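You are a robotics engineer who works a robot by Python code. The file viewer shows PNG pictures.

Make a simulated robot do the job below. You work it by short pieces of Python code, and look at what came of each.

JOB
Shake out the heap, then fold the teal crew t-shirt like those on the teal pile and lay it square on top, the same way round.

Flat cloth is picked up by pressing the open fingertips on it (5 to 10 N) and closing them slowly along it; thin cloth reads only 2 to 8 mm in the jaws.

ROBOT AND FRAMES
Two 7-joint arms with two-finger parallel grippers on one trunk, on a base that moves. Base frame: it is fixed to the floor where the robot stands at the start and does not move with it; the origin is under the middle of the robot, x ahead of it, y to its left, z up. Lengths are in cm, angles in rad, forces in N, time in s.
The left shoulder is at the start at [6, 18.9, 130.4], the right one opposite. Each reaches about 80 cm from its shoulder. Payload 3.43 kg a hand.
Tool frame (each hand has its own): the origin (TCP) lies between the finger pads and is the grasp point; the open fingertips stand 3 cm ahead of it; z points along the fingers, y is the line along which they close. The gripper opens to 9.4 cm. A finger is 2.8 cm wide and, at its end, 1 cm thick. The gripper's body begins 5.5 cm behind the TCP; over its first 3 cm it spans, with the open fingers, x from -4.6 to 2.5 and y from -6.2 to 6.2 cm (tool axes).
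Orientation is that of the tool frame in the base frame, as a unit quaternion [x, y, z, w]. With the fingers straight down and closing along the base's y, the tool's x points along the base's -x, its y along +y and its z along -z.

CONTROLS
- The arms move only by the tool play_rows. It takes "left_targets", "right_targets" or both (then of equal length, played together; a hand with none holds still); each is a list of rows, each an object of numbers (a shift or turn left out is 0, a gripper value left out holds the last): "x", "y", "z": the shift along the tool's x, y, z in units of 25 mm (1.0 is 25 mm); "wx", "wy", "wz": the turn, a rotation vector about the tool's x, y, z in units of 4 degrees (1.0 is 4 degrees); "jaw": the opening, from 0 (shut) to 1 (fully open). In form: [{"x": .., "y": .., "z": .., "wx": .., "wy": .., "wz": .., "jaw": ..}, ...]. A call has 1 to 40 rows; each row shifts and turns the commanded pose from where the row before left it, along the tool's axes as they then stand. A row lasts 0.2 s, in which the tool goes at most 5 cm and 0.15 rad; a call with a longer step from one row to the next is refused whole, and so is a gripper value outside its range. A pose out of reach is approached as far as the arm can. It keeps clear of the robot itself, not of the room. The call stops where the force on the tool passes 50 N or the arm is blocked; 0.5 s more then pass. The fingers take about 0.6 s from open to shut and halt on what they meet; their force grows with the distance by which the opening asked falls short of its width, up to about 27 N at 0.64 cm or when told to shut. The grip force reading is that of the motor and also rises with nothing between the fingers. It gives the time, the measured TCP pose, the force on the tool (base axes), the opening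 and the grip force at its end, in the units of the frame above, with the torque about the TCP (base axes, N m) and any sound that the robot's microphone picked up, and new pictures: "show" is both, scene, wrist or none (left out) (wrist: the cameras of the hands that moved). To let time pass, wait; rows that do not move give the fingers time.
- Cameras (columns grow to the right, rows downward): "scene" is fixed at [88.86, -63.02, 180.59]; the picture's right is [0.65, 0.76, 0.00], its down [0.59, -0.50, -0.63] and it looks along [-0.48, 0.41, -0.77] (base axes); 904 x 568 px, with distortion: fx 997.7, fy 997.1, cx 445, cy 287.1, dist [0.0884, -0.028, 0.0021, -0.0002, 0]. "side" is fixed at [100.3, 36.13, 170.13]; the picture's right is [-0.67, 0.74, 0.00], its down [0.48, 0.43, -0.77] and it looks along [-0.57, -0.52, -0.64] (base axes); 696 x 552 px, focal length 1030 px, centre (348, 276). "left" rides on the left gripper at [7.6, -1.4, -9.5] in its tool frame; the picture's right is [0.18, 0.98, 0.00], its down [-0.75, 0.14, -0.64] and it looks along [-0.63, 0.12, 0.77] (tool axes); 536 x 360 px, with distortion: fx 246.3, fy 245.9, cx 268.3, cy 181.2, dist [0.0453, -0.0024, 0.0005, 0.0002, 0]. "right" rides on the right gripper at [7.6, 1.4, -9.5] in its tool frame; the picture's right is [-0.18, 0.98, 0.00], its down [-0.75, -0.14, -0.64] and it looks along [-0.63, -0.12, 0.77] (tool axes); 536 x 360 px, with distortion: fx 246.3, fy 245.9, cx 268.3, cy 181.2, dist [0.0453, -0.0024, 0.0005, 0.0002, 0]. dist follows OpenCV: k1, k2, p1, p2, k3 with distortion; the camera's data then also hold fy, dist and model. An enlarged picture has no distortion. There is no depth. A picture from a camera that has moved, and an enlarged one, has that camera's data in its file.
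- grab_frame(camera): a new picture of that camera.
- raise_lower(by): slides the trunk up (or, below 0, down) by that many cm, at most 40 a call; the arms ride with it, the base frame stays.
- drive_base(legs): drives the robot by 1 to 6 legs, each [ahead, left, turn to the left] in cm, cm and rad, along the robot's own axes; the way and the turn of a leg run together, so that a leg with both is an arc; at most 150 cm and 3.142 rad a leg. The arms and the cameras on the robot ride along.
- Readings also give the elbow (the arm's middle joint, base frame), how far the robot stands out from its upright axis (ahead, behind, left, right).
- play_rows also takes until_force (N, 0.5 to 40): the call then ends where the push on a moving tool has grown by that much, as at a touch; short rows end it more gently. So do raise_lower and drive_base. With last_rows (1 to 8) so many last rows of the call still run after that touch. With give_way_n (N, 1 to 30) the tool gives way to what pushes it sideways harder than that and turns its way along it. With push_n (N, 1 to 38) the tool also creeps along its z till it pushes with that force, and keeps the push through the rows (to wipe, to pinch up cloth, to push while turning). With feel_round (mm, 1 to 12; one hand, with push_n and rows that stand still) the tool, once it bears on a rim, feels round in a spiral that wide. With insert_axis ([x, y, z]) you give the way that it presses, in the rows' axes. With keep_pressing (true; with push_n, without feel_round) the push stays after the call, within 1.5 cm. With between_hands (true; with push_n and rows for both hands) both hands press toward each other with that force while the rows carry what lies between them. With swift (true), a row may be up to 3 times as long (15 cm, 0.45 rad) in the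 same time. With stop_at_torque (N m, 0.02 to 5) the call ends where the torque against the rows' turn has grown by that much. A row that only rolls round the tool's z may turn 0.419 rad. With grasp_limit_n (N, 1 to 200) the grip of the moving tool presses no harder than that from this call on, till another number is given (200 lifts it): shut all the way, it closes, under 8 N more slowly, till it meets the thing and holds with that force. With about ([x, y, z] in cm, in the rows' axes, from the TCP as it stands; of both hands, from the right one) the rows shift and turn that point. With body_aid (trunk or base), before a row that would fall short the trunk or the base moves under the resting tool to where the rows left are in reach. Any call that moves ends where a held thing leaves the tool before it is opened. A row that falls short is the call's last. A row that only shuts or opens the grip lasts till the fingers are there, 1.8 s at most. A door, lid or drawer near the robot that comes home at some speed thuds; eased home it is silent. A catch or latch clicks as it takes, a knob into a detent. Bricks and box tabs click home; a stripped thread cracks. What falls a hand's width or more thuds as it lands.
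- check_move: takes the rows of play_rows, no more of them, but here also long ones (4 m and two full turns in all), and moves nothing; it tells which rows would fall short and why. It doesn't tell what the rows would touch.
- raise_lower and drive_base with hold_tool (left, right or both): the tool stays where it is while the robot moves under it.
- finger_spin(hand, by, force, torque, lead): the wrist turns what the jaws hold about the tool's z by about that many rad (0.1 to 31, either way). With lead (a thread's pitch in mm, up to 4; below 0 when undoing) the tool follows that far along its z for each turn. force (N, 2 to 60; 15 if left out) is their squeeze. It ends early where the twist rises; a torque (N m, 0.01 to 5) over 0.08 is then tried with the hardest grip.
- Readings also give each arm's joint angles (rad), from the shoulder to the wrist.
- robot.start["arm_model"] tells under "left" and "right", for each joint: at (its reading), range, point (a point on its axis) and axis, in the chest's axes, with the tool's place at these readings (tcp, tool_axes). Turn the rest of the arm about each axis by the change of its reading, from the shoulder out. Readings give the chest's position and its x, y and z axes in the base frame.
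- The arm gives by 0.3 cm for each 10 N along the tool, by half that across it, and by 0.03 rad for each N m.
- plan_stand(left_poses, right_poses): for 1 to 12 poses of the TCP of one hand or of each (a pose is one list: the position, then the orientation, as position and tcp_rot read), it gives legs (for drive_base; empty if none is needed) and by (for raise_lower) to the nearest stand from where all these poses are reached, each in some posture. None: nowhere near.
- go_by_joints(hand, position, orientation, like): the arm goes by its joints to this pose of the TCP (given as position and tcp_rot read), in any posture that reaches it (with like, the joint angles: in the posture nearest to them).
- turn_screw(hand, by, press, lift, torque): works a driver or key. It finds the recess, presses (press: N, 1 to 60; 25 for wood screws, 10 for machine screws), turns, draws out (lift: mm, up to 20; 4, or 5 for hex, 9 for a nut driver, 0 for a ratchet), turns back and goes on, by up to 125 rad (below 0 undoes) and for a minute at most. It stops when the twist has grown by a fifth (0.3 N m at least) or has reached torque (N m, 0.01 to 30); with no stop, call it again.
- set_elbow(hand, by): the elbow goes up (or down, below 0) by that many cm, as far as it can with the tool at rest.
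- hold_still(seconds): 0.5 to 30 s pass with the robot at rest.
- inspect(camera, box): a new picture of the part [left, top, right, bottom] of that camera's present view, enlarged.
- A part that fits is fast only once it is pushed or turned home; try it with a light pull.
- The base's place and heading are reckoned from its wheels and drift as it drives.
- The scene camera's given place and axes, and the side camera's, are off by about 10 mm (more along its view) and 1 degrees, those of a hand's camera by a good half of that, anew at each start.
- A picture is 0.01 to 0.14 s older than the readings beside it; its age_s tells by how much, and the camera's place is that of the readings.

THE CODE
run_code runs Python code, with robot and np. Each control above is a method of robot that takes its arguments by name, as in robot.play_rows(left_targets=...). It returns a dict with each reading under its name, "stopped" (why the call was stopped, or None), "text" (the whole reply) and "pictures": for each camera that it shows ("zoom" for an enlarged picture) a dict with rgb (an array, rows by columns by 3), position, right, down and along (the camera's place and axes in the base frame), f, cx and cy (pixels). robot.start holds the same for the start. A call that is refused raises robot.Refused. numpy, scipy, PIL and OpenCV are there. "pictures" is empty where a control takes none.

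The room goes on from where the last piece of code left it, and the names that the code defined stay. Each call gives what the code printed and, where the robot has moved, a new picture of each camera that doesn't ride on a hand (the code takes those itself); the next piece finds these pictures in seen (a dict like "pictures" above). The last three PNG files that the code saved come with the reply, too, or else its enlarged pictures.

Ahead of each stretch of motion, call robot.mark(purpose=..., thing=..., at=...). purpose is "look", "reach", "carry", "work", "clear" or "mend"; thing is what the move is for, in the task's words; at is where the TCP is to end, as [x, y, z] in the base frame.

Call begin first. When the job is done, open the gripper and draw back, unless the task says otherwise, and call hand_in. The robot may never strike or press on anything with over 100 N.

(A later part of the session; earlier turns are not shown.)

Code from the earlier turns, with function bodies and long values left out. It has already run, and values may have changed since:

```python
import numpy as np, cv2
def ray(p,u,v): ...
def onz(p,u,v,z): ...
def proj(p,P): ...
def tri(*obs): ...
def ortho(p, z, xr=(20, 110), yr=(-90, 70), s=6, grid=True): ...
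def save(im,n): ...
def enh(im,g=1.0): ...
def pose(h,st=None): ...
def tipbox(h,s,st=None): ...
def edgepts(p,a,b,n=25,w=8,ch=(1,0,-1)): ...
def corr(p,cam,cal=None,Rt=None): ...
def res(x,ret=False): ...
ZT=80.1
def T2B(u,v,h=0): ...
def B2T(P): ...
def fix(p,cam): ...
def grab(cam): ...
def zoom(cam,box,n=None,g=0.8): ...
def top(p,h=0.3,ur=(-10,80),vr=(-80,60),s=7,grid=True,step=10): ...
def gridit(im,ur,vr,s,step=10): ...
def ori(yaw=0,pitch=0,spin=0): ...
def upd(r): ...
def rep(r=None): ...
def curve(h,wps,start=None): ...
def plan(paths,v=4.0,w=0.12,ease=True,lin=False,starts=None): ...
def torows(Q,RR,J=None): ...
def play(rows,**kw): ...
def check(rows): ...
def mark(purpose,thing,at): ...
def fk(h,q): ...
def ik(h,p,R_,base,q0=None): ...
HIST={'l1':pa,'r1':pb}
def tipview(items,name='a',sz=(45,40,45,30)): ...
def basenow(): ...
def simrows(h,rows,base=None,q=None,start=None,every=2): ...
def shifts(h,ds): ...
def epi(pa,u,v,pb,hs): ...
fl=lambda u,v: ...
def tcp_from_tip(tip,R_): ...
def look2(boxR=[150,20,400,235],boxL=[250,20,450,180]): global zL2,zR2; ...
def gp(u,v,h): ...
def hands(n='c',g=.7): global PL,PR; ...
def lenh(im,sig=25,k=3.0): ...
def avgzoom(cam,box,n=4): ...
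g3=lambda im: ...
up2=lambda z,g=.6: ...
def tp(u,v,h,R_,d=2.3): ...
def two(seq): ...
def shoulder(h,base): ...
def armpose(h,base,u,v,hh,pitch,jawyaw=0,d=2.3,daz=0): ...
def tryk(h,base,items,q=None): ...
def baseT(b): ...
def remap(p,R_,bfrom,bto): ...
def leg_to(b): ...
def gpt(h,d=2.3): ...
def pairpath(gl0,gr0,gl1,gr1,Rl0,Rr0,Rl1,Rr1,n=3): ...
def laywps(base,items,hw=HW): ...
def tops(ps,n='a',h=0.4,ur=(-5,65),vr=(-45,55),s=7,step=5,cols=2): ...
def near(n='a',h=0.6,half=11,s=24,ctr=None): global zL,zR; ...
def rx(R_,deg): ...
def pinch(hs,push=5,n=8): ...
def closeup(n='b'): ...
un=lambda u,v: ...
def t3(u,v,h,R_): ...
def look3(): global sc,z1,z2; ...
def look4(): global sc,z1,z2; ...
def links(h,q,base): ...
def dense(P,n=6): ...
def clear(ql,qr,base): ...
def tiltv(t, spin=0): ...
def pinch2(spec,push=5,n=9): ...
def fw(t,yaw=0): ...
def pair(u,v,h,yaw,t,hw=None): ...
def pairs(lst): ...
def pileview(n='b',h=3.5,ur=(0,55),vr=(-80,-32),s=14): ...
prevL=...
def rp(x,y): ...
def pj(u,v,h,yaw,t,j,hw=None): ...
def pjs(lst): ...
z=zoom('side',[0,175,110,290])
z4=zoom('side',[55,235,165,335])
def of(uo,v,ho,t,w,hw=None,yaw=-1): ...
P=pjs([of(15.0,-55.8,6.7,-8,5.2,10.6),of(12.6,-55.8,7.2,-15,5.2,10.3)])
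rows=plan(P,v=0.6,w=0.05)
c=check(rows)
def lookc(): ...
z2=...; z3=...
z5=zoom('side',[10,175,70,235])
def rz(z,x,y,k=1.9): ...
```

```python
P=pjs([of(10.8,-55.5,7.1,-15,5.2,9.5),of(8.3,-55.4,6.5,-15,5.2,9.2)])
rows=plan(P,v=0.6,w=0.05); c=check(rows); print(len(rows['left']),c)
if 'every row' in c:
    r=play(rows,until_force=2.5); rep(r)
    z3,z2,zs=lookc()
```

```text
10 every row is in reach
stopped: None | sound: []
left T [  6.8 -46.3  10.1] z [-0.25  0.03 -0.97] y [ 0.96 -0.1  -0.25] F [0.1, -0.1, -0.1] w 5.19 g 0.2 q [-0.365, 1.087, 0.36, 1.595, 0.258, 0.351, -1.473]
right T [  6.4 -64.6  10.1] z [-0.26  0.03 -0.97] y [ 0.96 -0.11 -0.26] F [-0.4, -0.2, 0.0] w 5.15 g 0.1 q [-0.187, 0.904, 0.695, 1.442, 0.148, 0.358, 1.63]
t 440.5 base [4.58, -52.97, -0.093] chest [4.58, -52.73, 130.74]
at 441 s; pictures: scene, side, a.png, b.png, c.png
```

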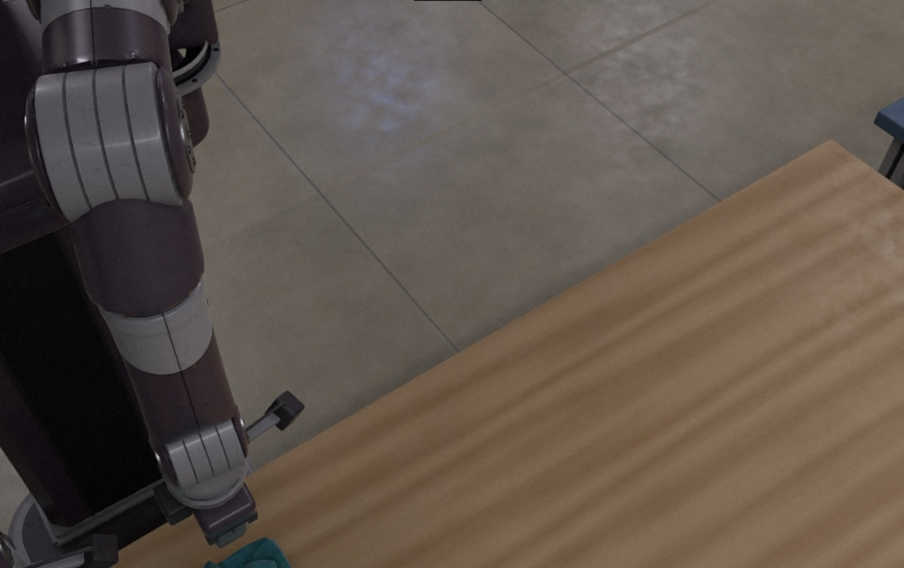

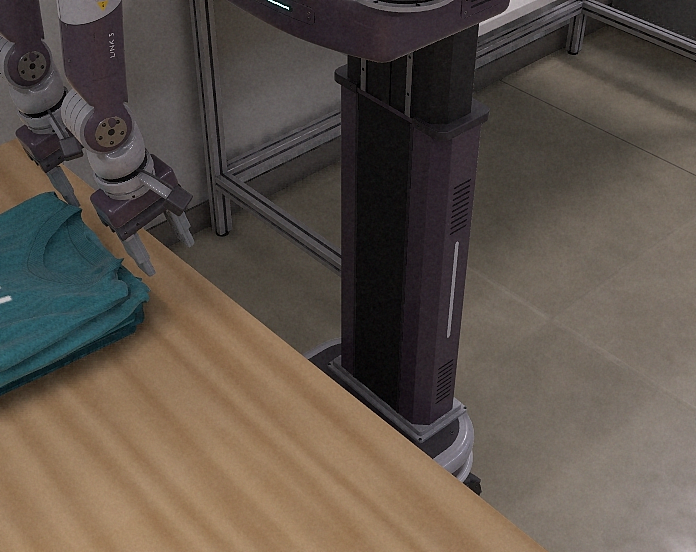

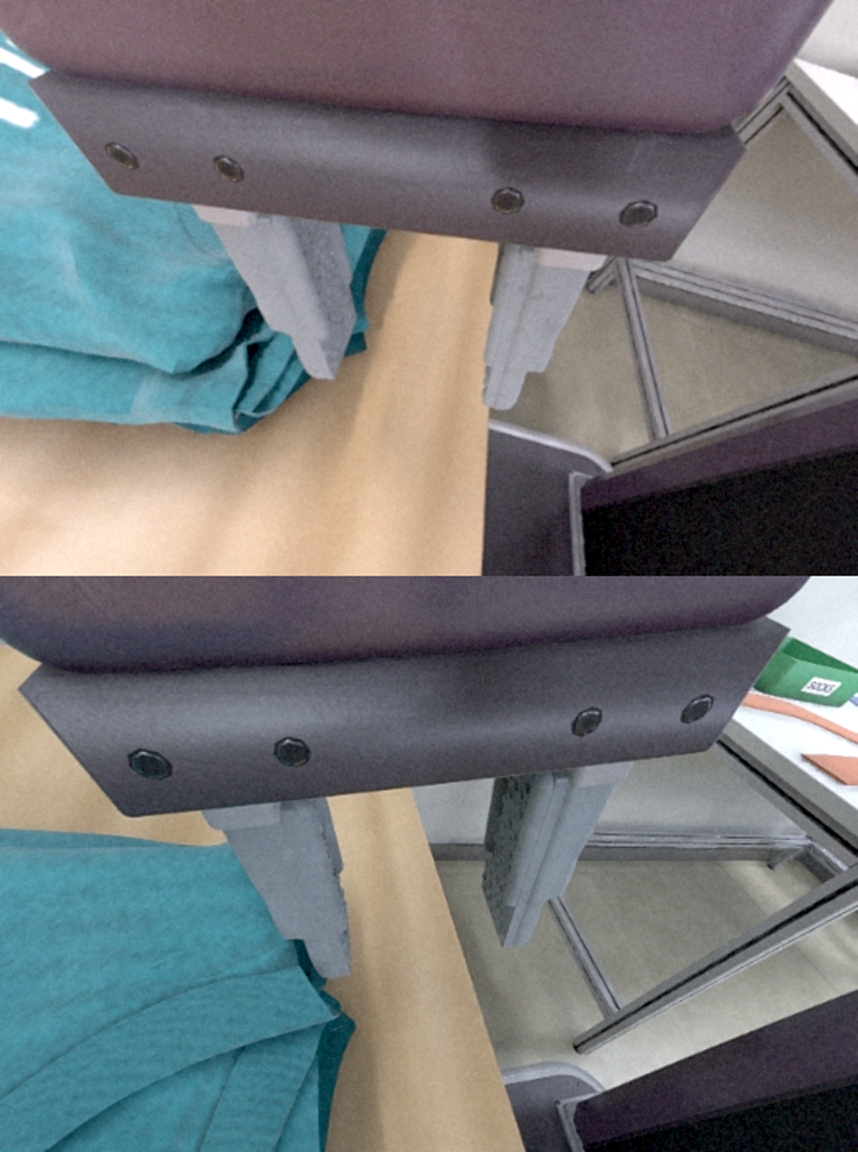

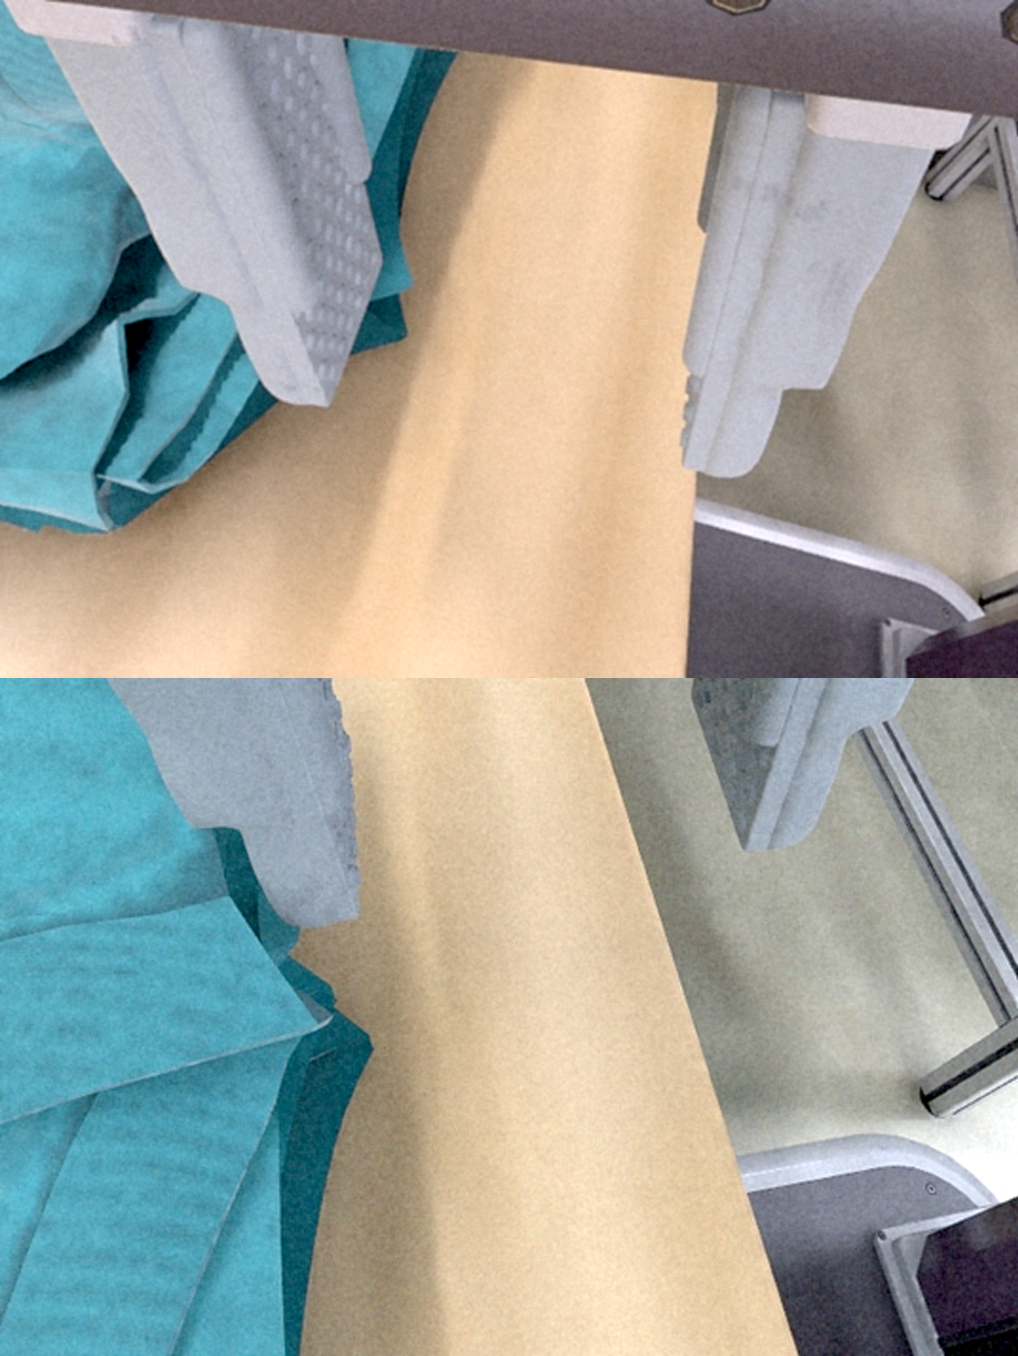

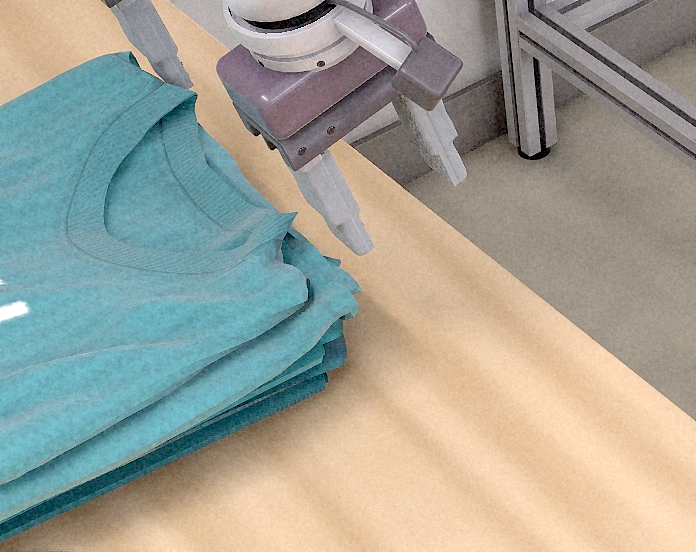

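```python
P=pjs([(5.5,-55.2,12,-1,-10,0.65,9.8),(9,-54.5,26,-1,3,0.9,11),(14,-54,38,-1,14,1.0,12)])
rows=plan(P,v=3.0,w=0.08); c=check(rows); print(len(rows['left']),c)
if 'every row' in c:
    mark('clear','teal crew t-shirt on the teal pile',P['left'][-1][0]); r=play(rows); rep(r)
    hands('a'); pileview(h=6)
    zs=zoom('side',[0,170,200,420]); save(enh(zs['rgb'],.6),'c')
```

```text
13 every row is in reach
stopped: None | sound: []
left T [ 13.5 -41.9  40.9] z [ 0.24 -0.03 -0.97] y [ 0.97 -0.11  0.24] F [0.0, -0.3, -0.1] w 9.36 g 0.1 q [-0.271, 0.195, 0.182, 2.086, -0.136, 0.449, -1.199]
right T [ 13.1 -65.9  40.9] z [ 0.24 -0.03 -0.97] y [ 0.97 -0.1   0.24] F [-0.5, 0.2, 0.0] w 9.32 g 0.0 q [-0.169, 0.003, 0.478, 1.944, -0.093, 0.482, 1.827]
t 443.7 base [4.58, -52.97, -0.093] chest [4.47, -52.74, 130.72]
at 444 s; pictures: scene, side, a.png, b.png, c.png
```

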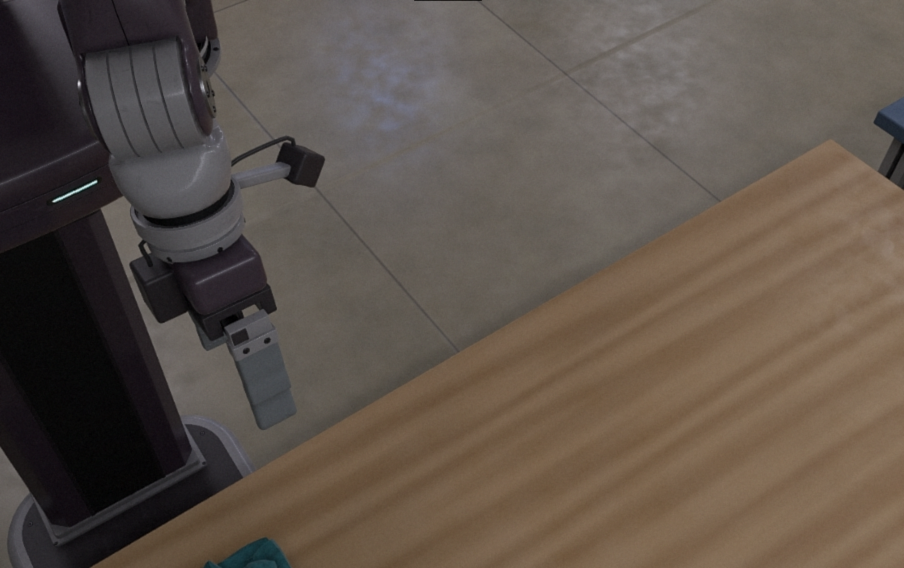

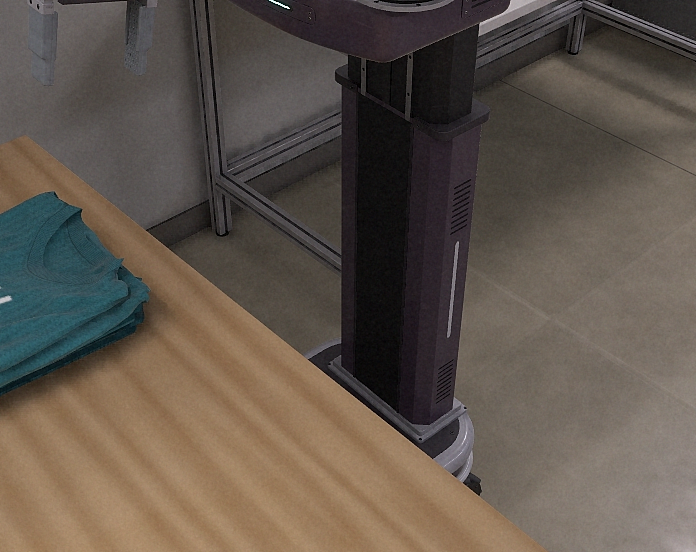

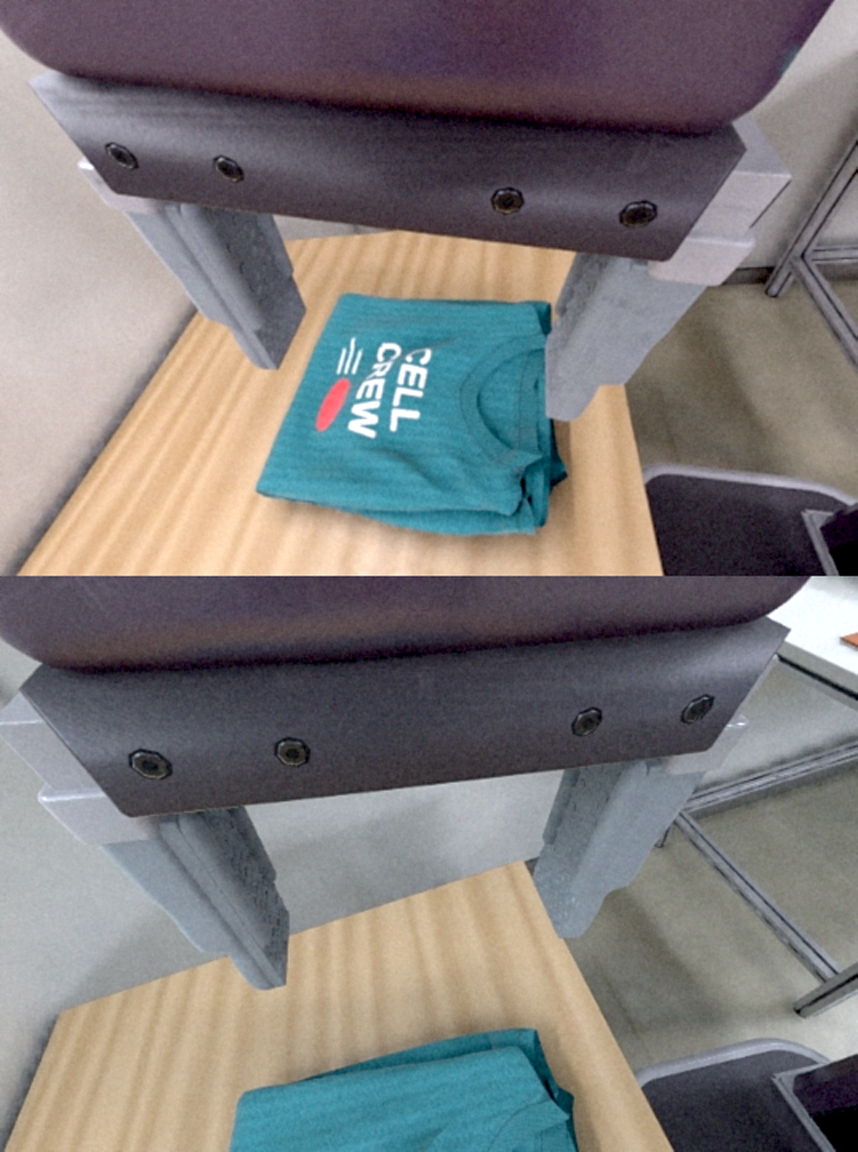

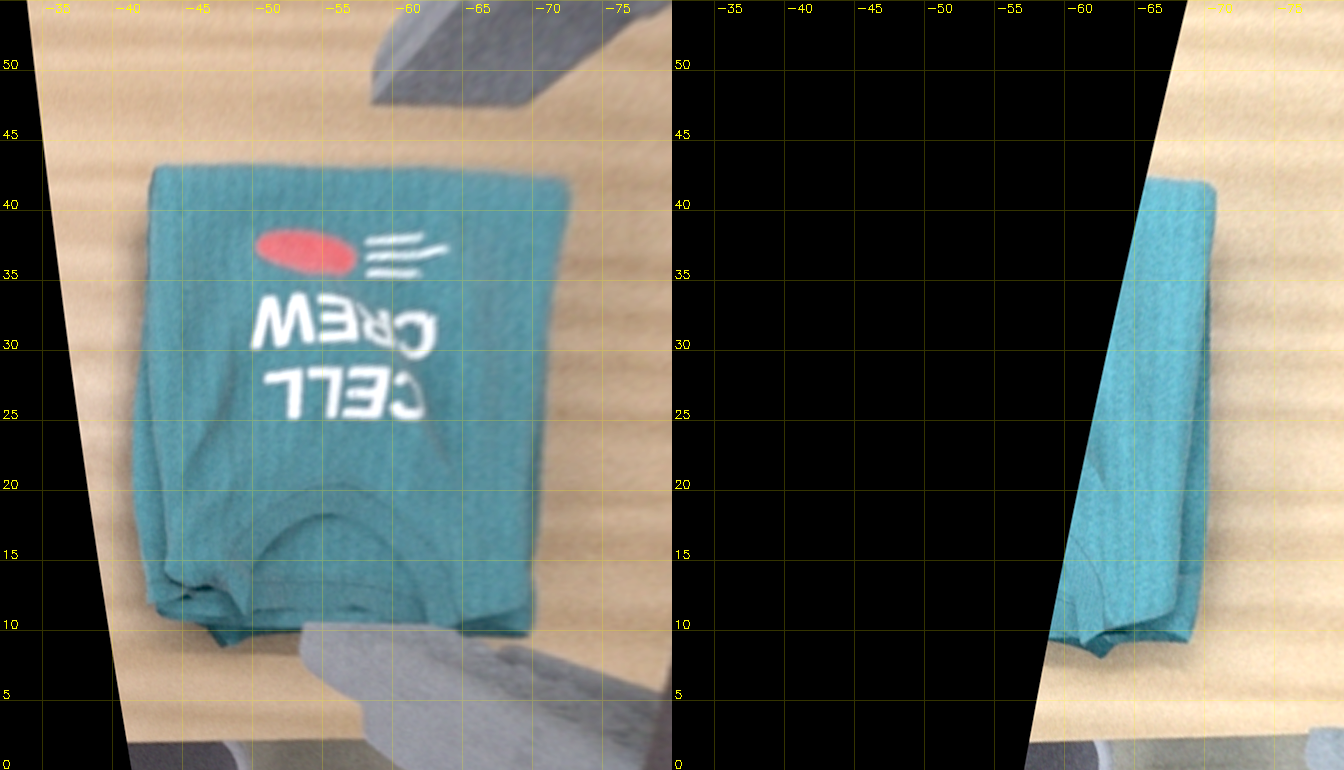

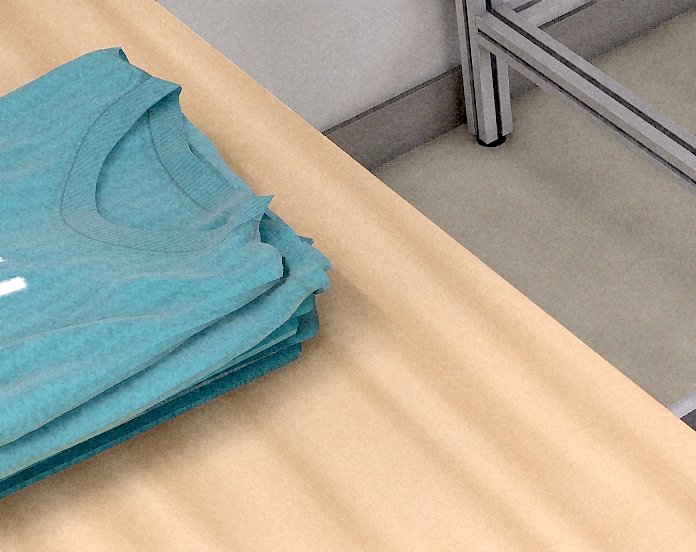

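```python
zl=zoom('left',[170,10,400,190]); save(cv2.resize(enh(zl['rgb'][::-1,::-1],.7),None,fx=2.2,fy=2.2,interpolation=cv2.INTER_CUBIC),'a')
zr=zoom('right',[160,0,400,110]); save(cv2.resize(enh(zr['rgb'][::-1,::-1],.7),None,fx=2.2,fy=2.2,interpolation=cv2.INTER_CUBIC),'b')
zs2=zoom('side',[0,260,160,400]); zc=zoom('scene',[190,510,310,568]); 
save(np.vstack([cv2.resize(enh(zs2['rgb'],.6),None,fx=1.3,fy=1.3)[:,:904],enh(zc['rgb'],.6)]),'c')
print(zl['rgb'].shape,zs2['rgb'].shape)
```

```text
(357, 536, 3) (552, 696, 3)
at 444 s; pictures: a.png, b.png, c.png
```

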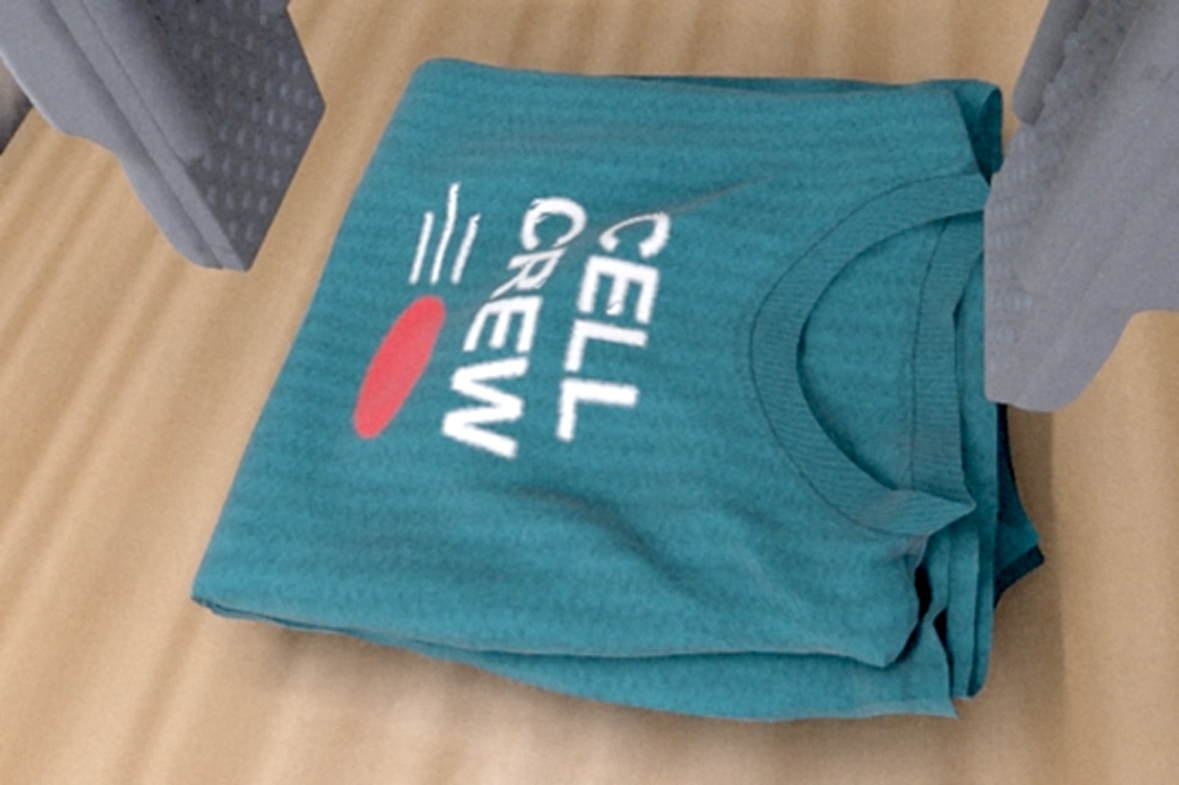

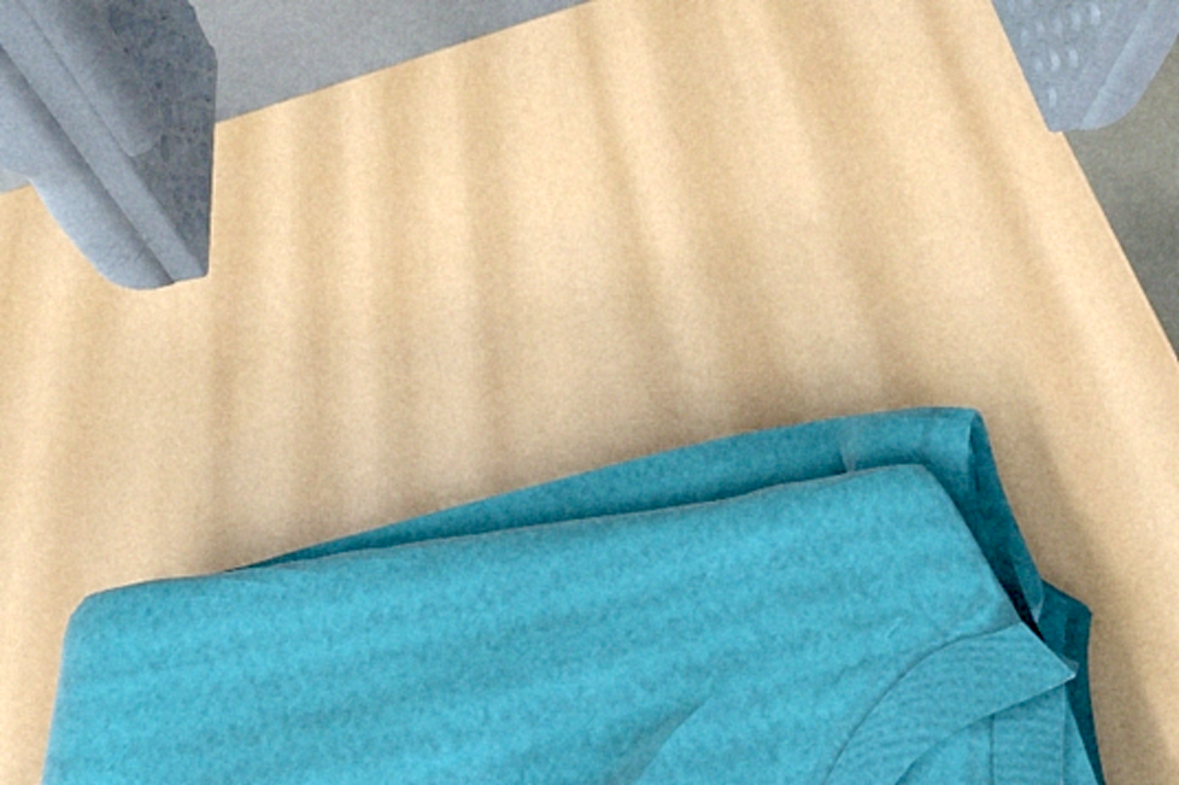

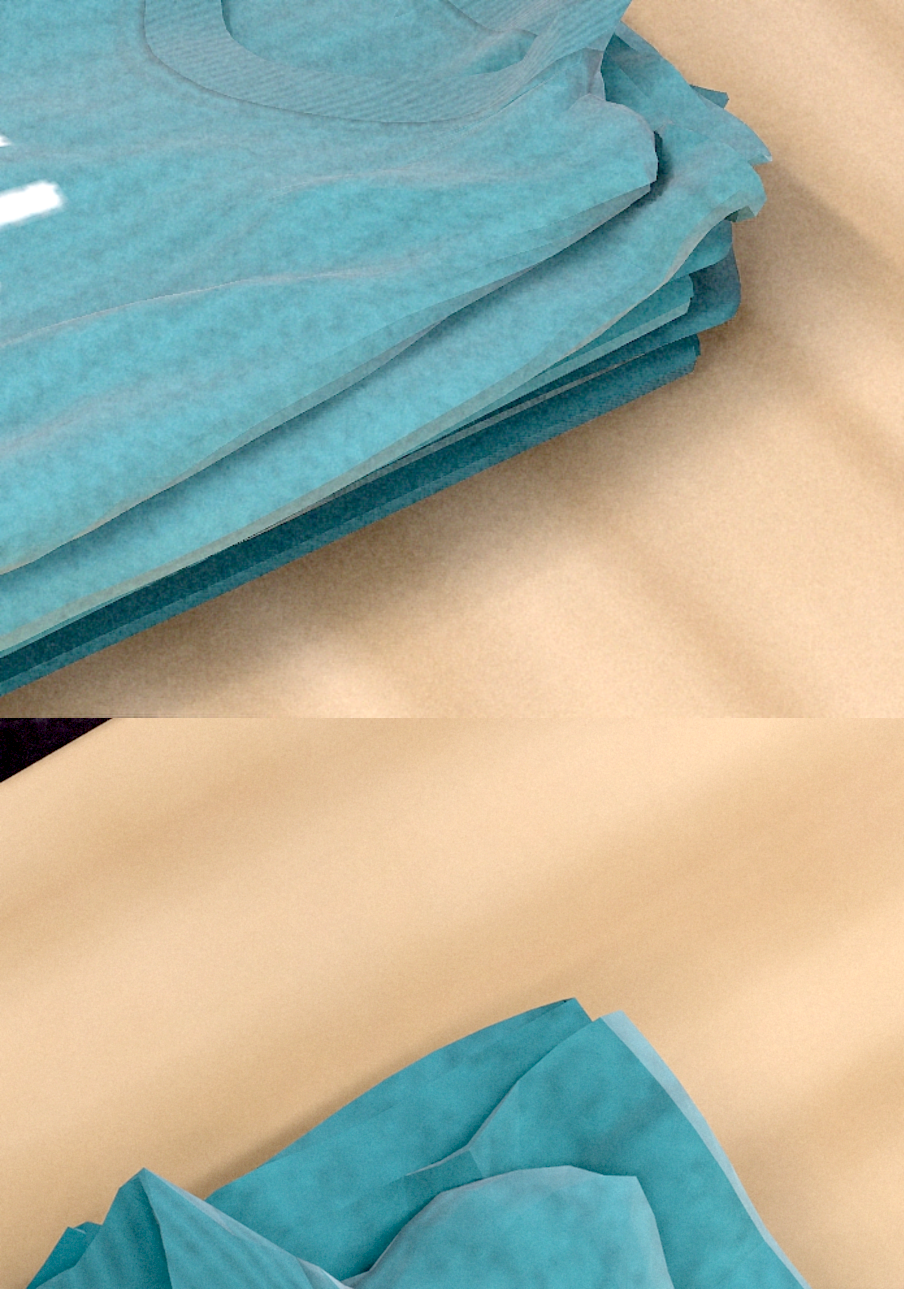

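```python
def q(z,x,y,k=2.2): H,W=z['rgb'].shape[:2]; return z,W-1-x/k,H-1-y/k
obs={'L stem top':[q(zl,637,397),(zs,25,286)],
 'left neck tip':[q(zl,977,506),(zs,274,195)],
 'left hem corner':[q(zl,958,717),(zs,328,290)],
 'left shoulder':[q(zl,886,667),(zs,283,278)],
 'pile neck top':[q(zl,1039,541),(zs,313,239)],
 'right hem corner':[q(zl,999,86),q(zr,975,411),(zs,120,48)],
 'right fold corner':[q(zl,428,60),q(zr,85,597)],
 'right shoulder':[q(zl,950,88),q(zr,922,466)],
 'right neck seam':[q(zl,985,177),q(zr,1022,623)],
 'right neck tip':[q(zr,1076,674),(zs,181,88)],
 'ridge end':[q(zl,765,180),q(zr,715,688)]}
for k,o in obs.items():
    X,e=tri(*o); print(k,B2T(X).round(1),e)
for hh in (4,5,6,7): print(hh,B2T(onz(*q(zl,192,597),ZT+hh)).round(1),B2T(onz(*q(zl,428,60),ZT+hh)).round(1),B2T(onz(*q(zr,85,597),ZT+hh)).round(1))
p3=HIST['pile3']; ur=(0,55); vr=(-80,-32); s=14
sdc=grab('side')
save(np.hstack([gridit(enh(top(p,h,ur,vr,s,False),.7),ur,vr,s,5) for p,h in ((prevL,3.5),(zl,6))]),'a')
a=p3['sdc']['rgb'][170:420,:200]; b=sdc['rgb'][170:420,:200]
save(cv2.resize(np.hstack([enh(a,.6),enh(b,.6)]),None,fx=3,fy=3,interpolation=cv2.INTER_CUBIC),'b')
```

```text
L stem top [ 24.4 -52.1   6.6] [0.64, 0.64]
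left neck tip [ 10.5 -48.6   7.3] [0.65, 0.65]
left hem corner [ 11.4 -42.4   4.6] [0.59, 0.59]
left shoulder [ 13.6 -43.2   6.4] [0.68, 0.68]
pile neck top [  8.2 -49.1   2.4] [0.69, 0.69]
right hem corner [  9.1 -68.6   6.6] [0.67, 0.22, 0.88]
right fold corner [ 39.5 -70.    9. ] [0.04, 0.04]
right shoulder [ 11.6 -67.    9.4] [0.1, 0.1]
right neck seam [ 10.3 -62.5   8.7] [0.07, 0.07]
right neck tip [  8.7 -61.    7.1] [0.4, 0.4]
ridge end [ 19.8 -63.    7.8] [0.42, 0.42]
4 [ 44.5 -43.4   4. ] [ 43.2 -74.4   4. ] [ 42.8 -71.4   4. ]
5 [ 43.8 -43.2   5. ] [ 42.5 -73.5   5. ] [ 42.1 -71.1   5. ]
6 [ 43. -43.   6.] [ 41.8 -72.6   6. ] [ 41.5 -70.8   6. ]
7 [ 42.3 -42.8   7. ] [ 41.  -71.7   7. ] [ 40.8 -70.5   7. ]
at 444 s; pictures: a.png, b.png
```

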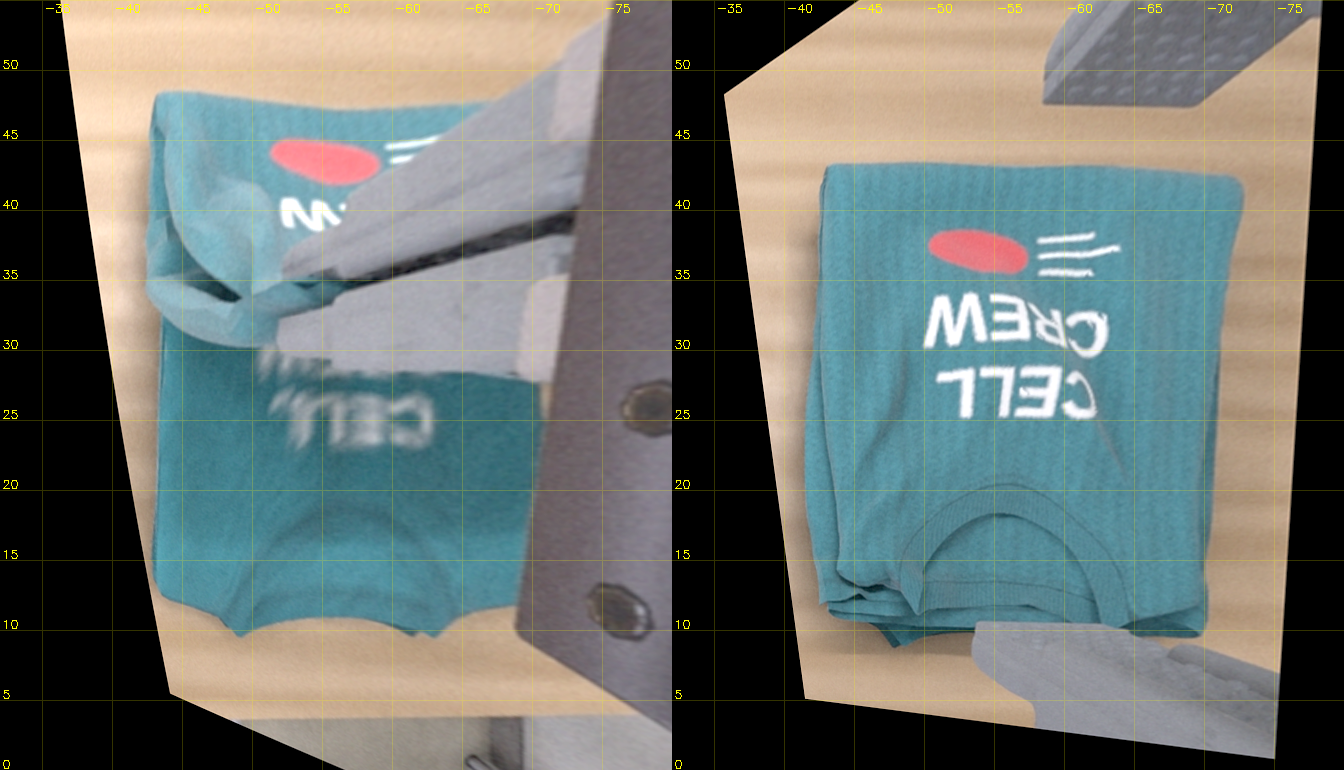

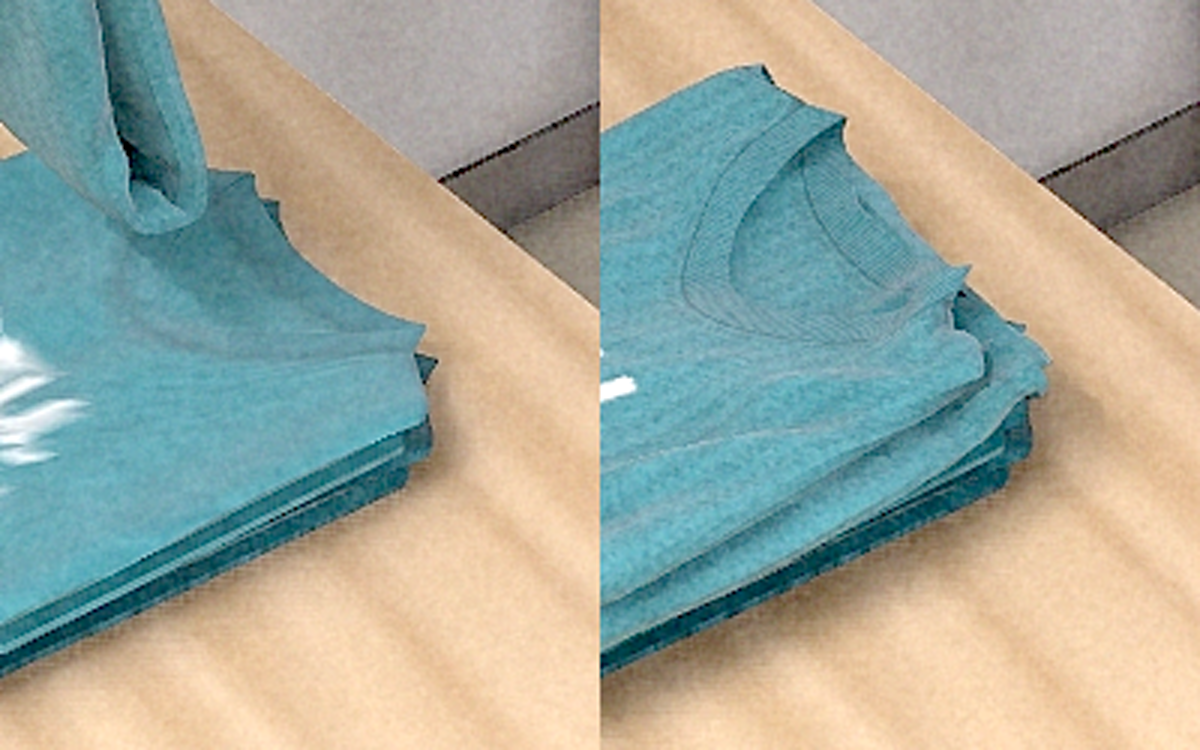

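Request:
hand_in()

```text
Handed in.
```

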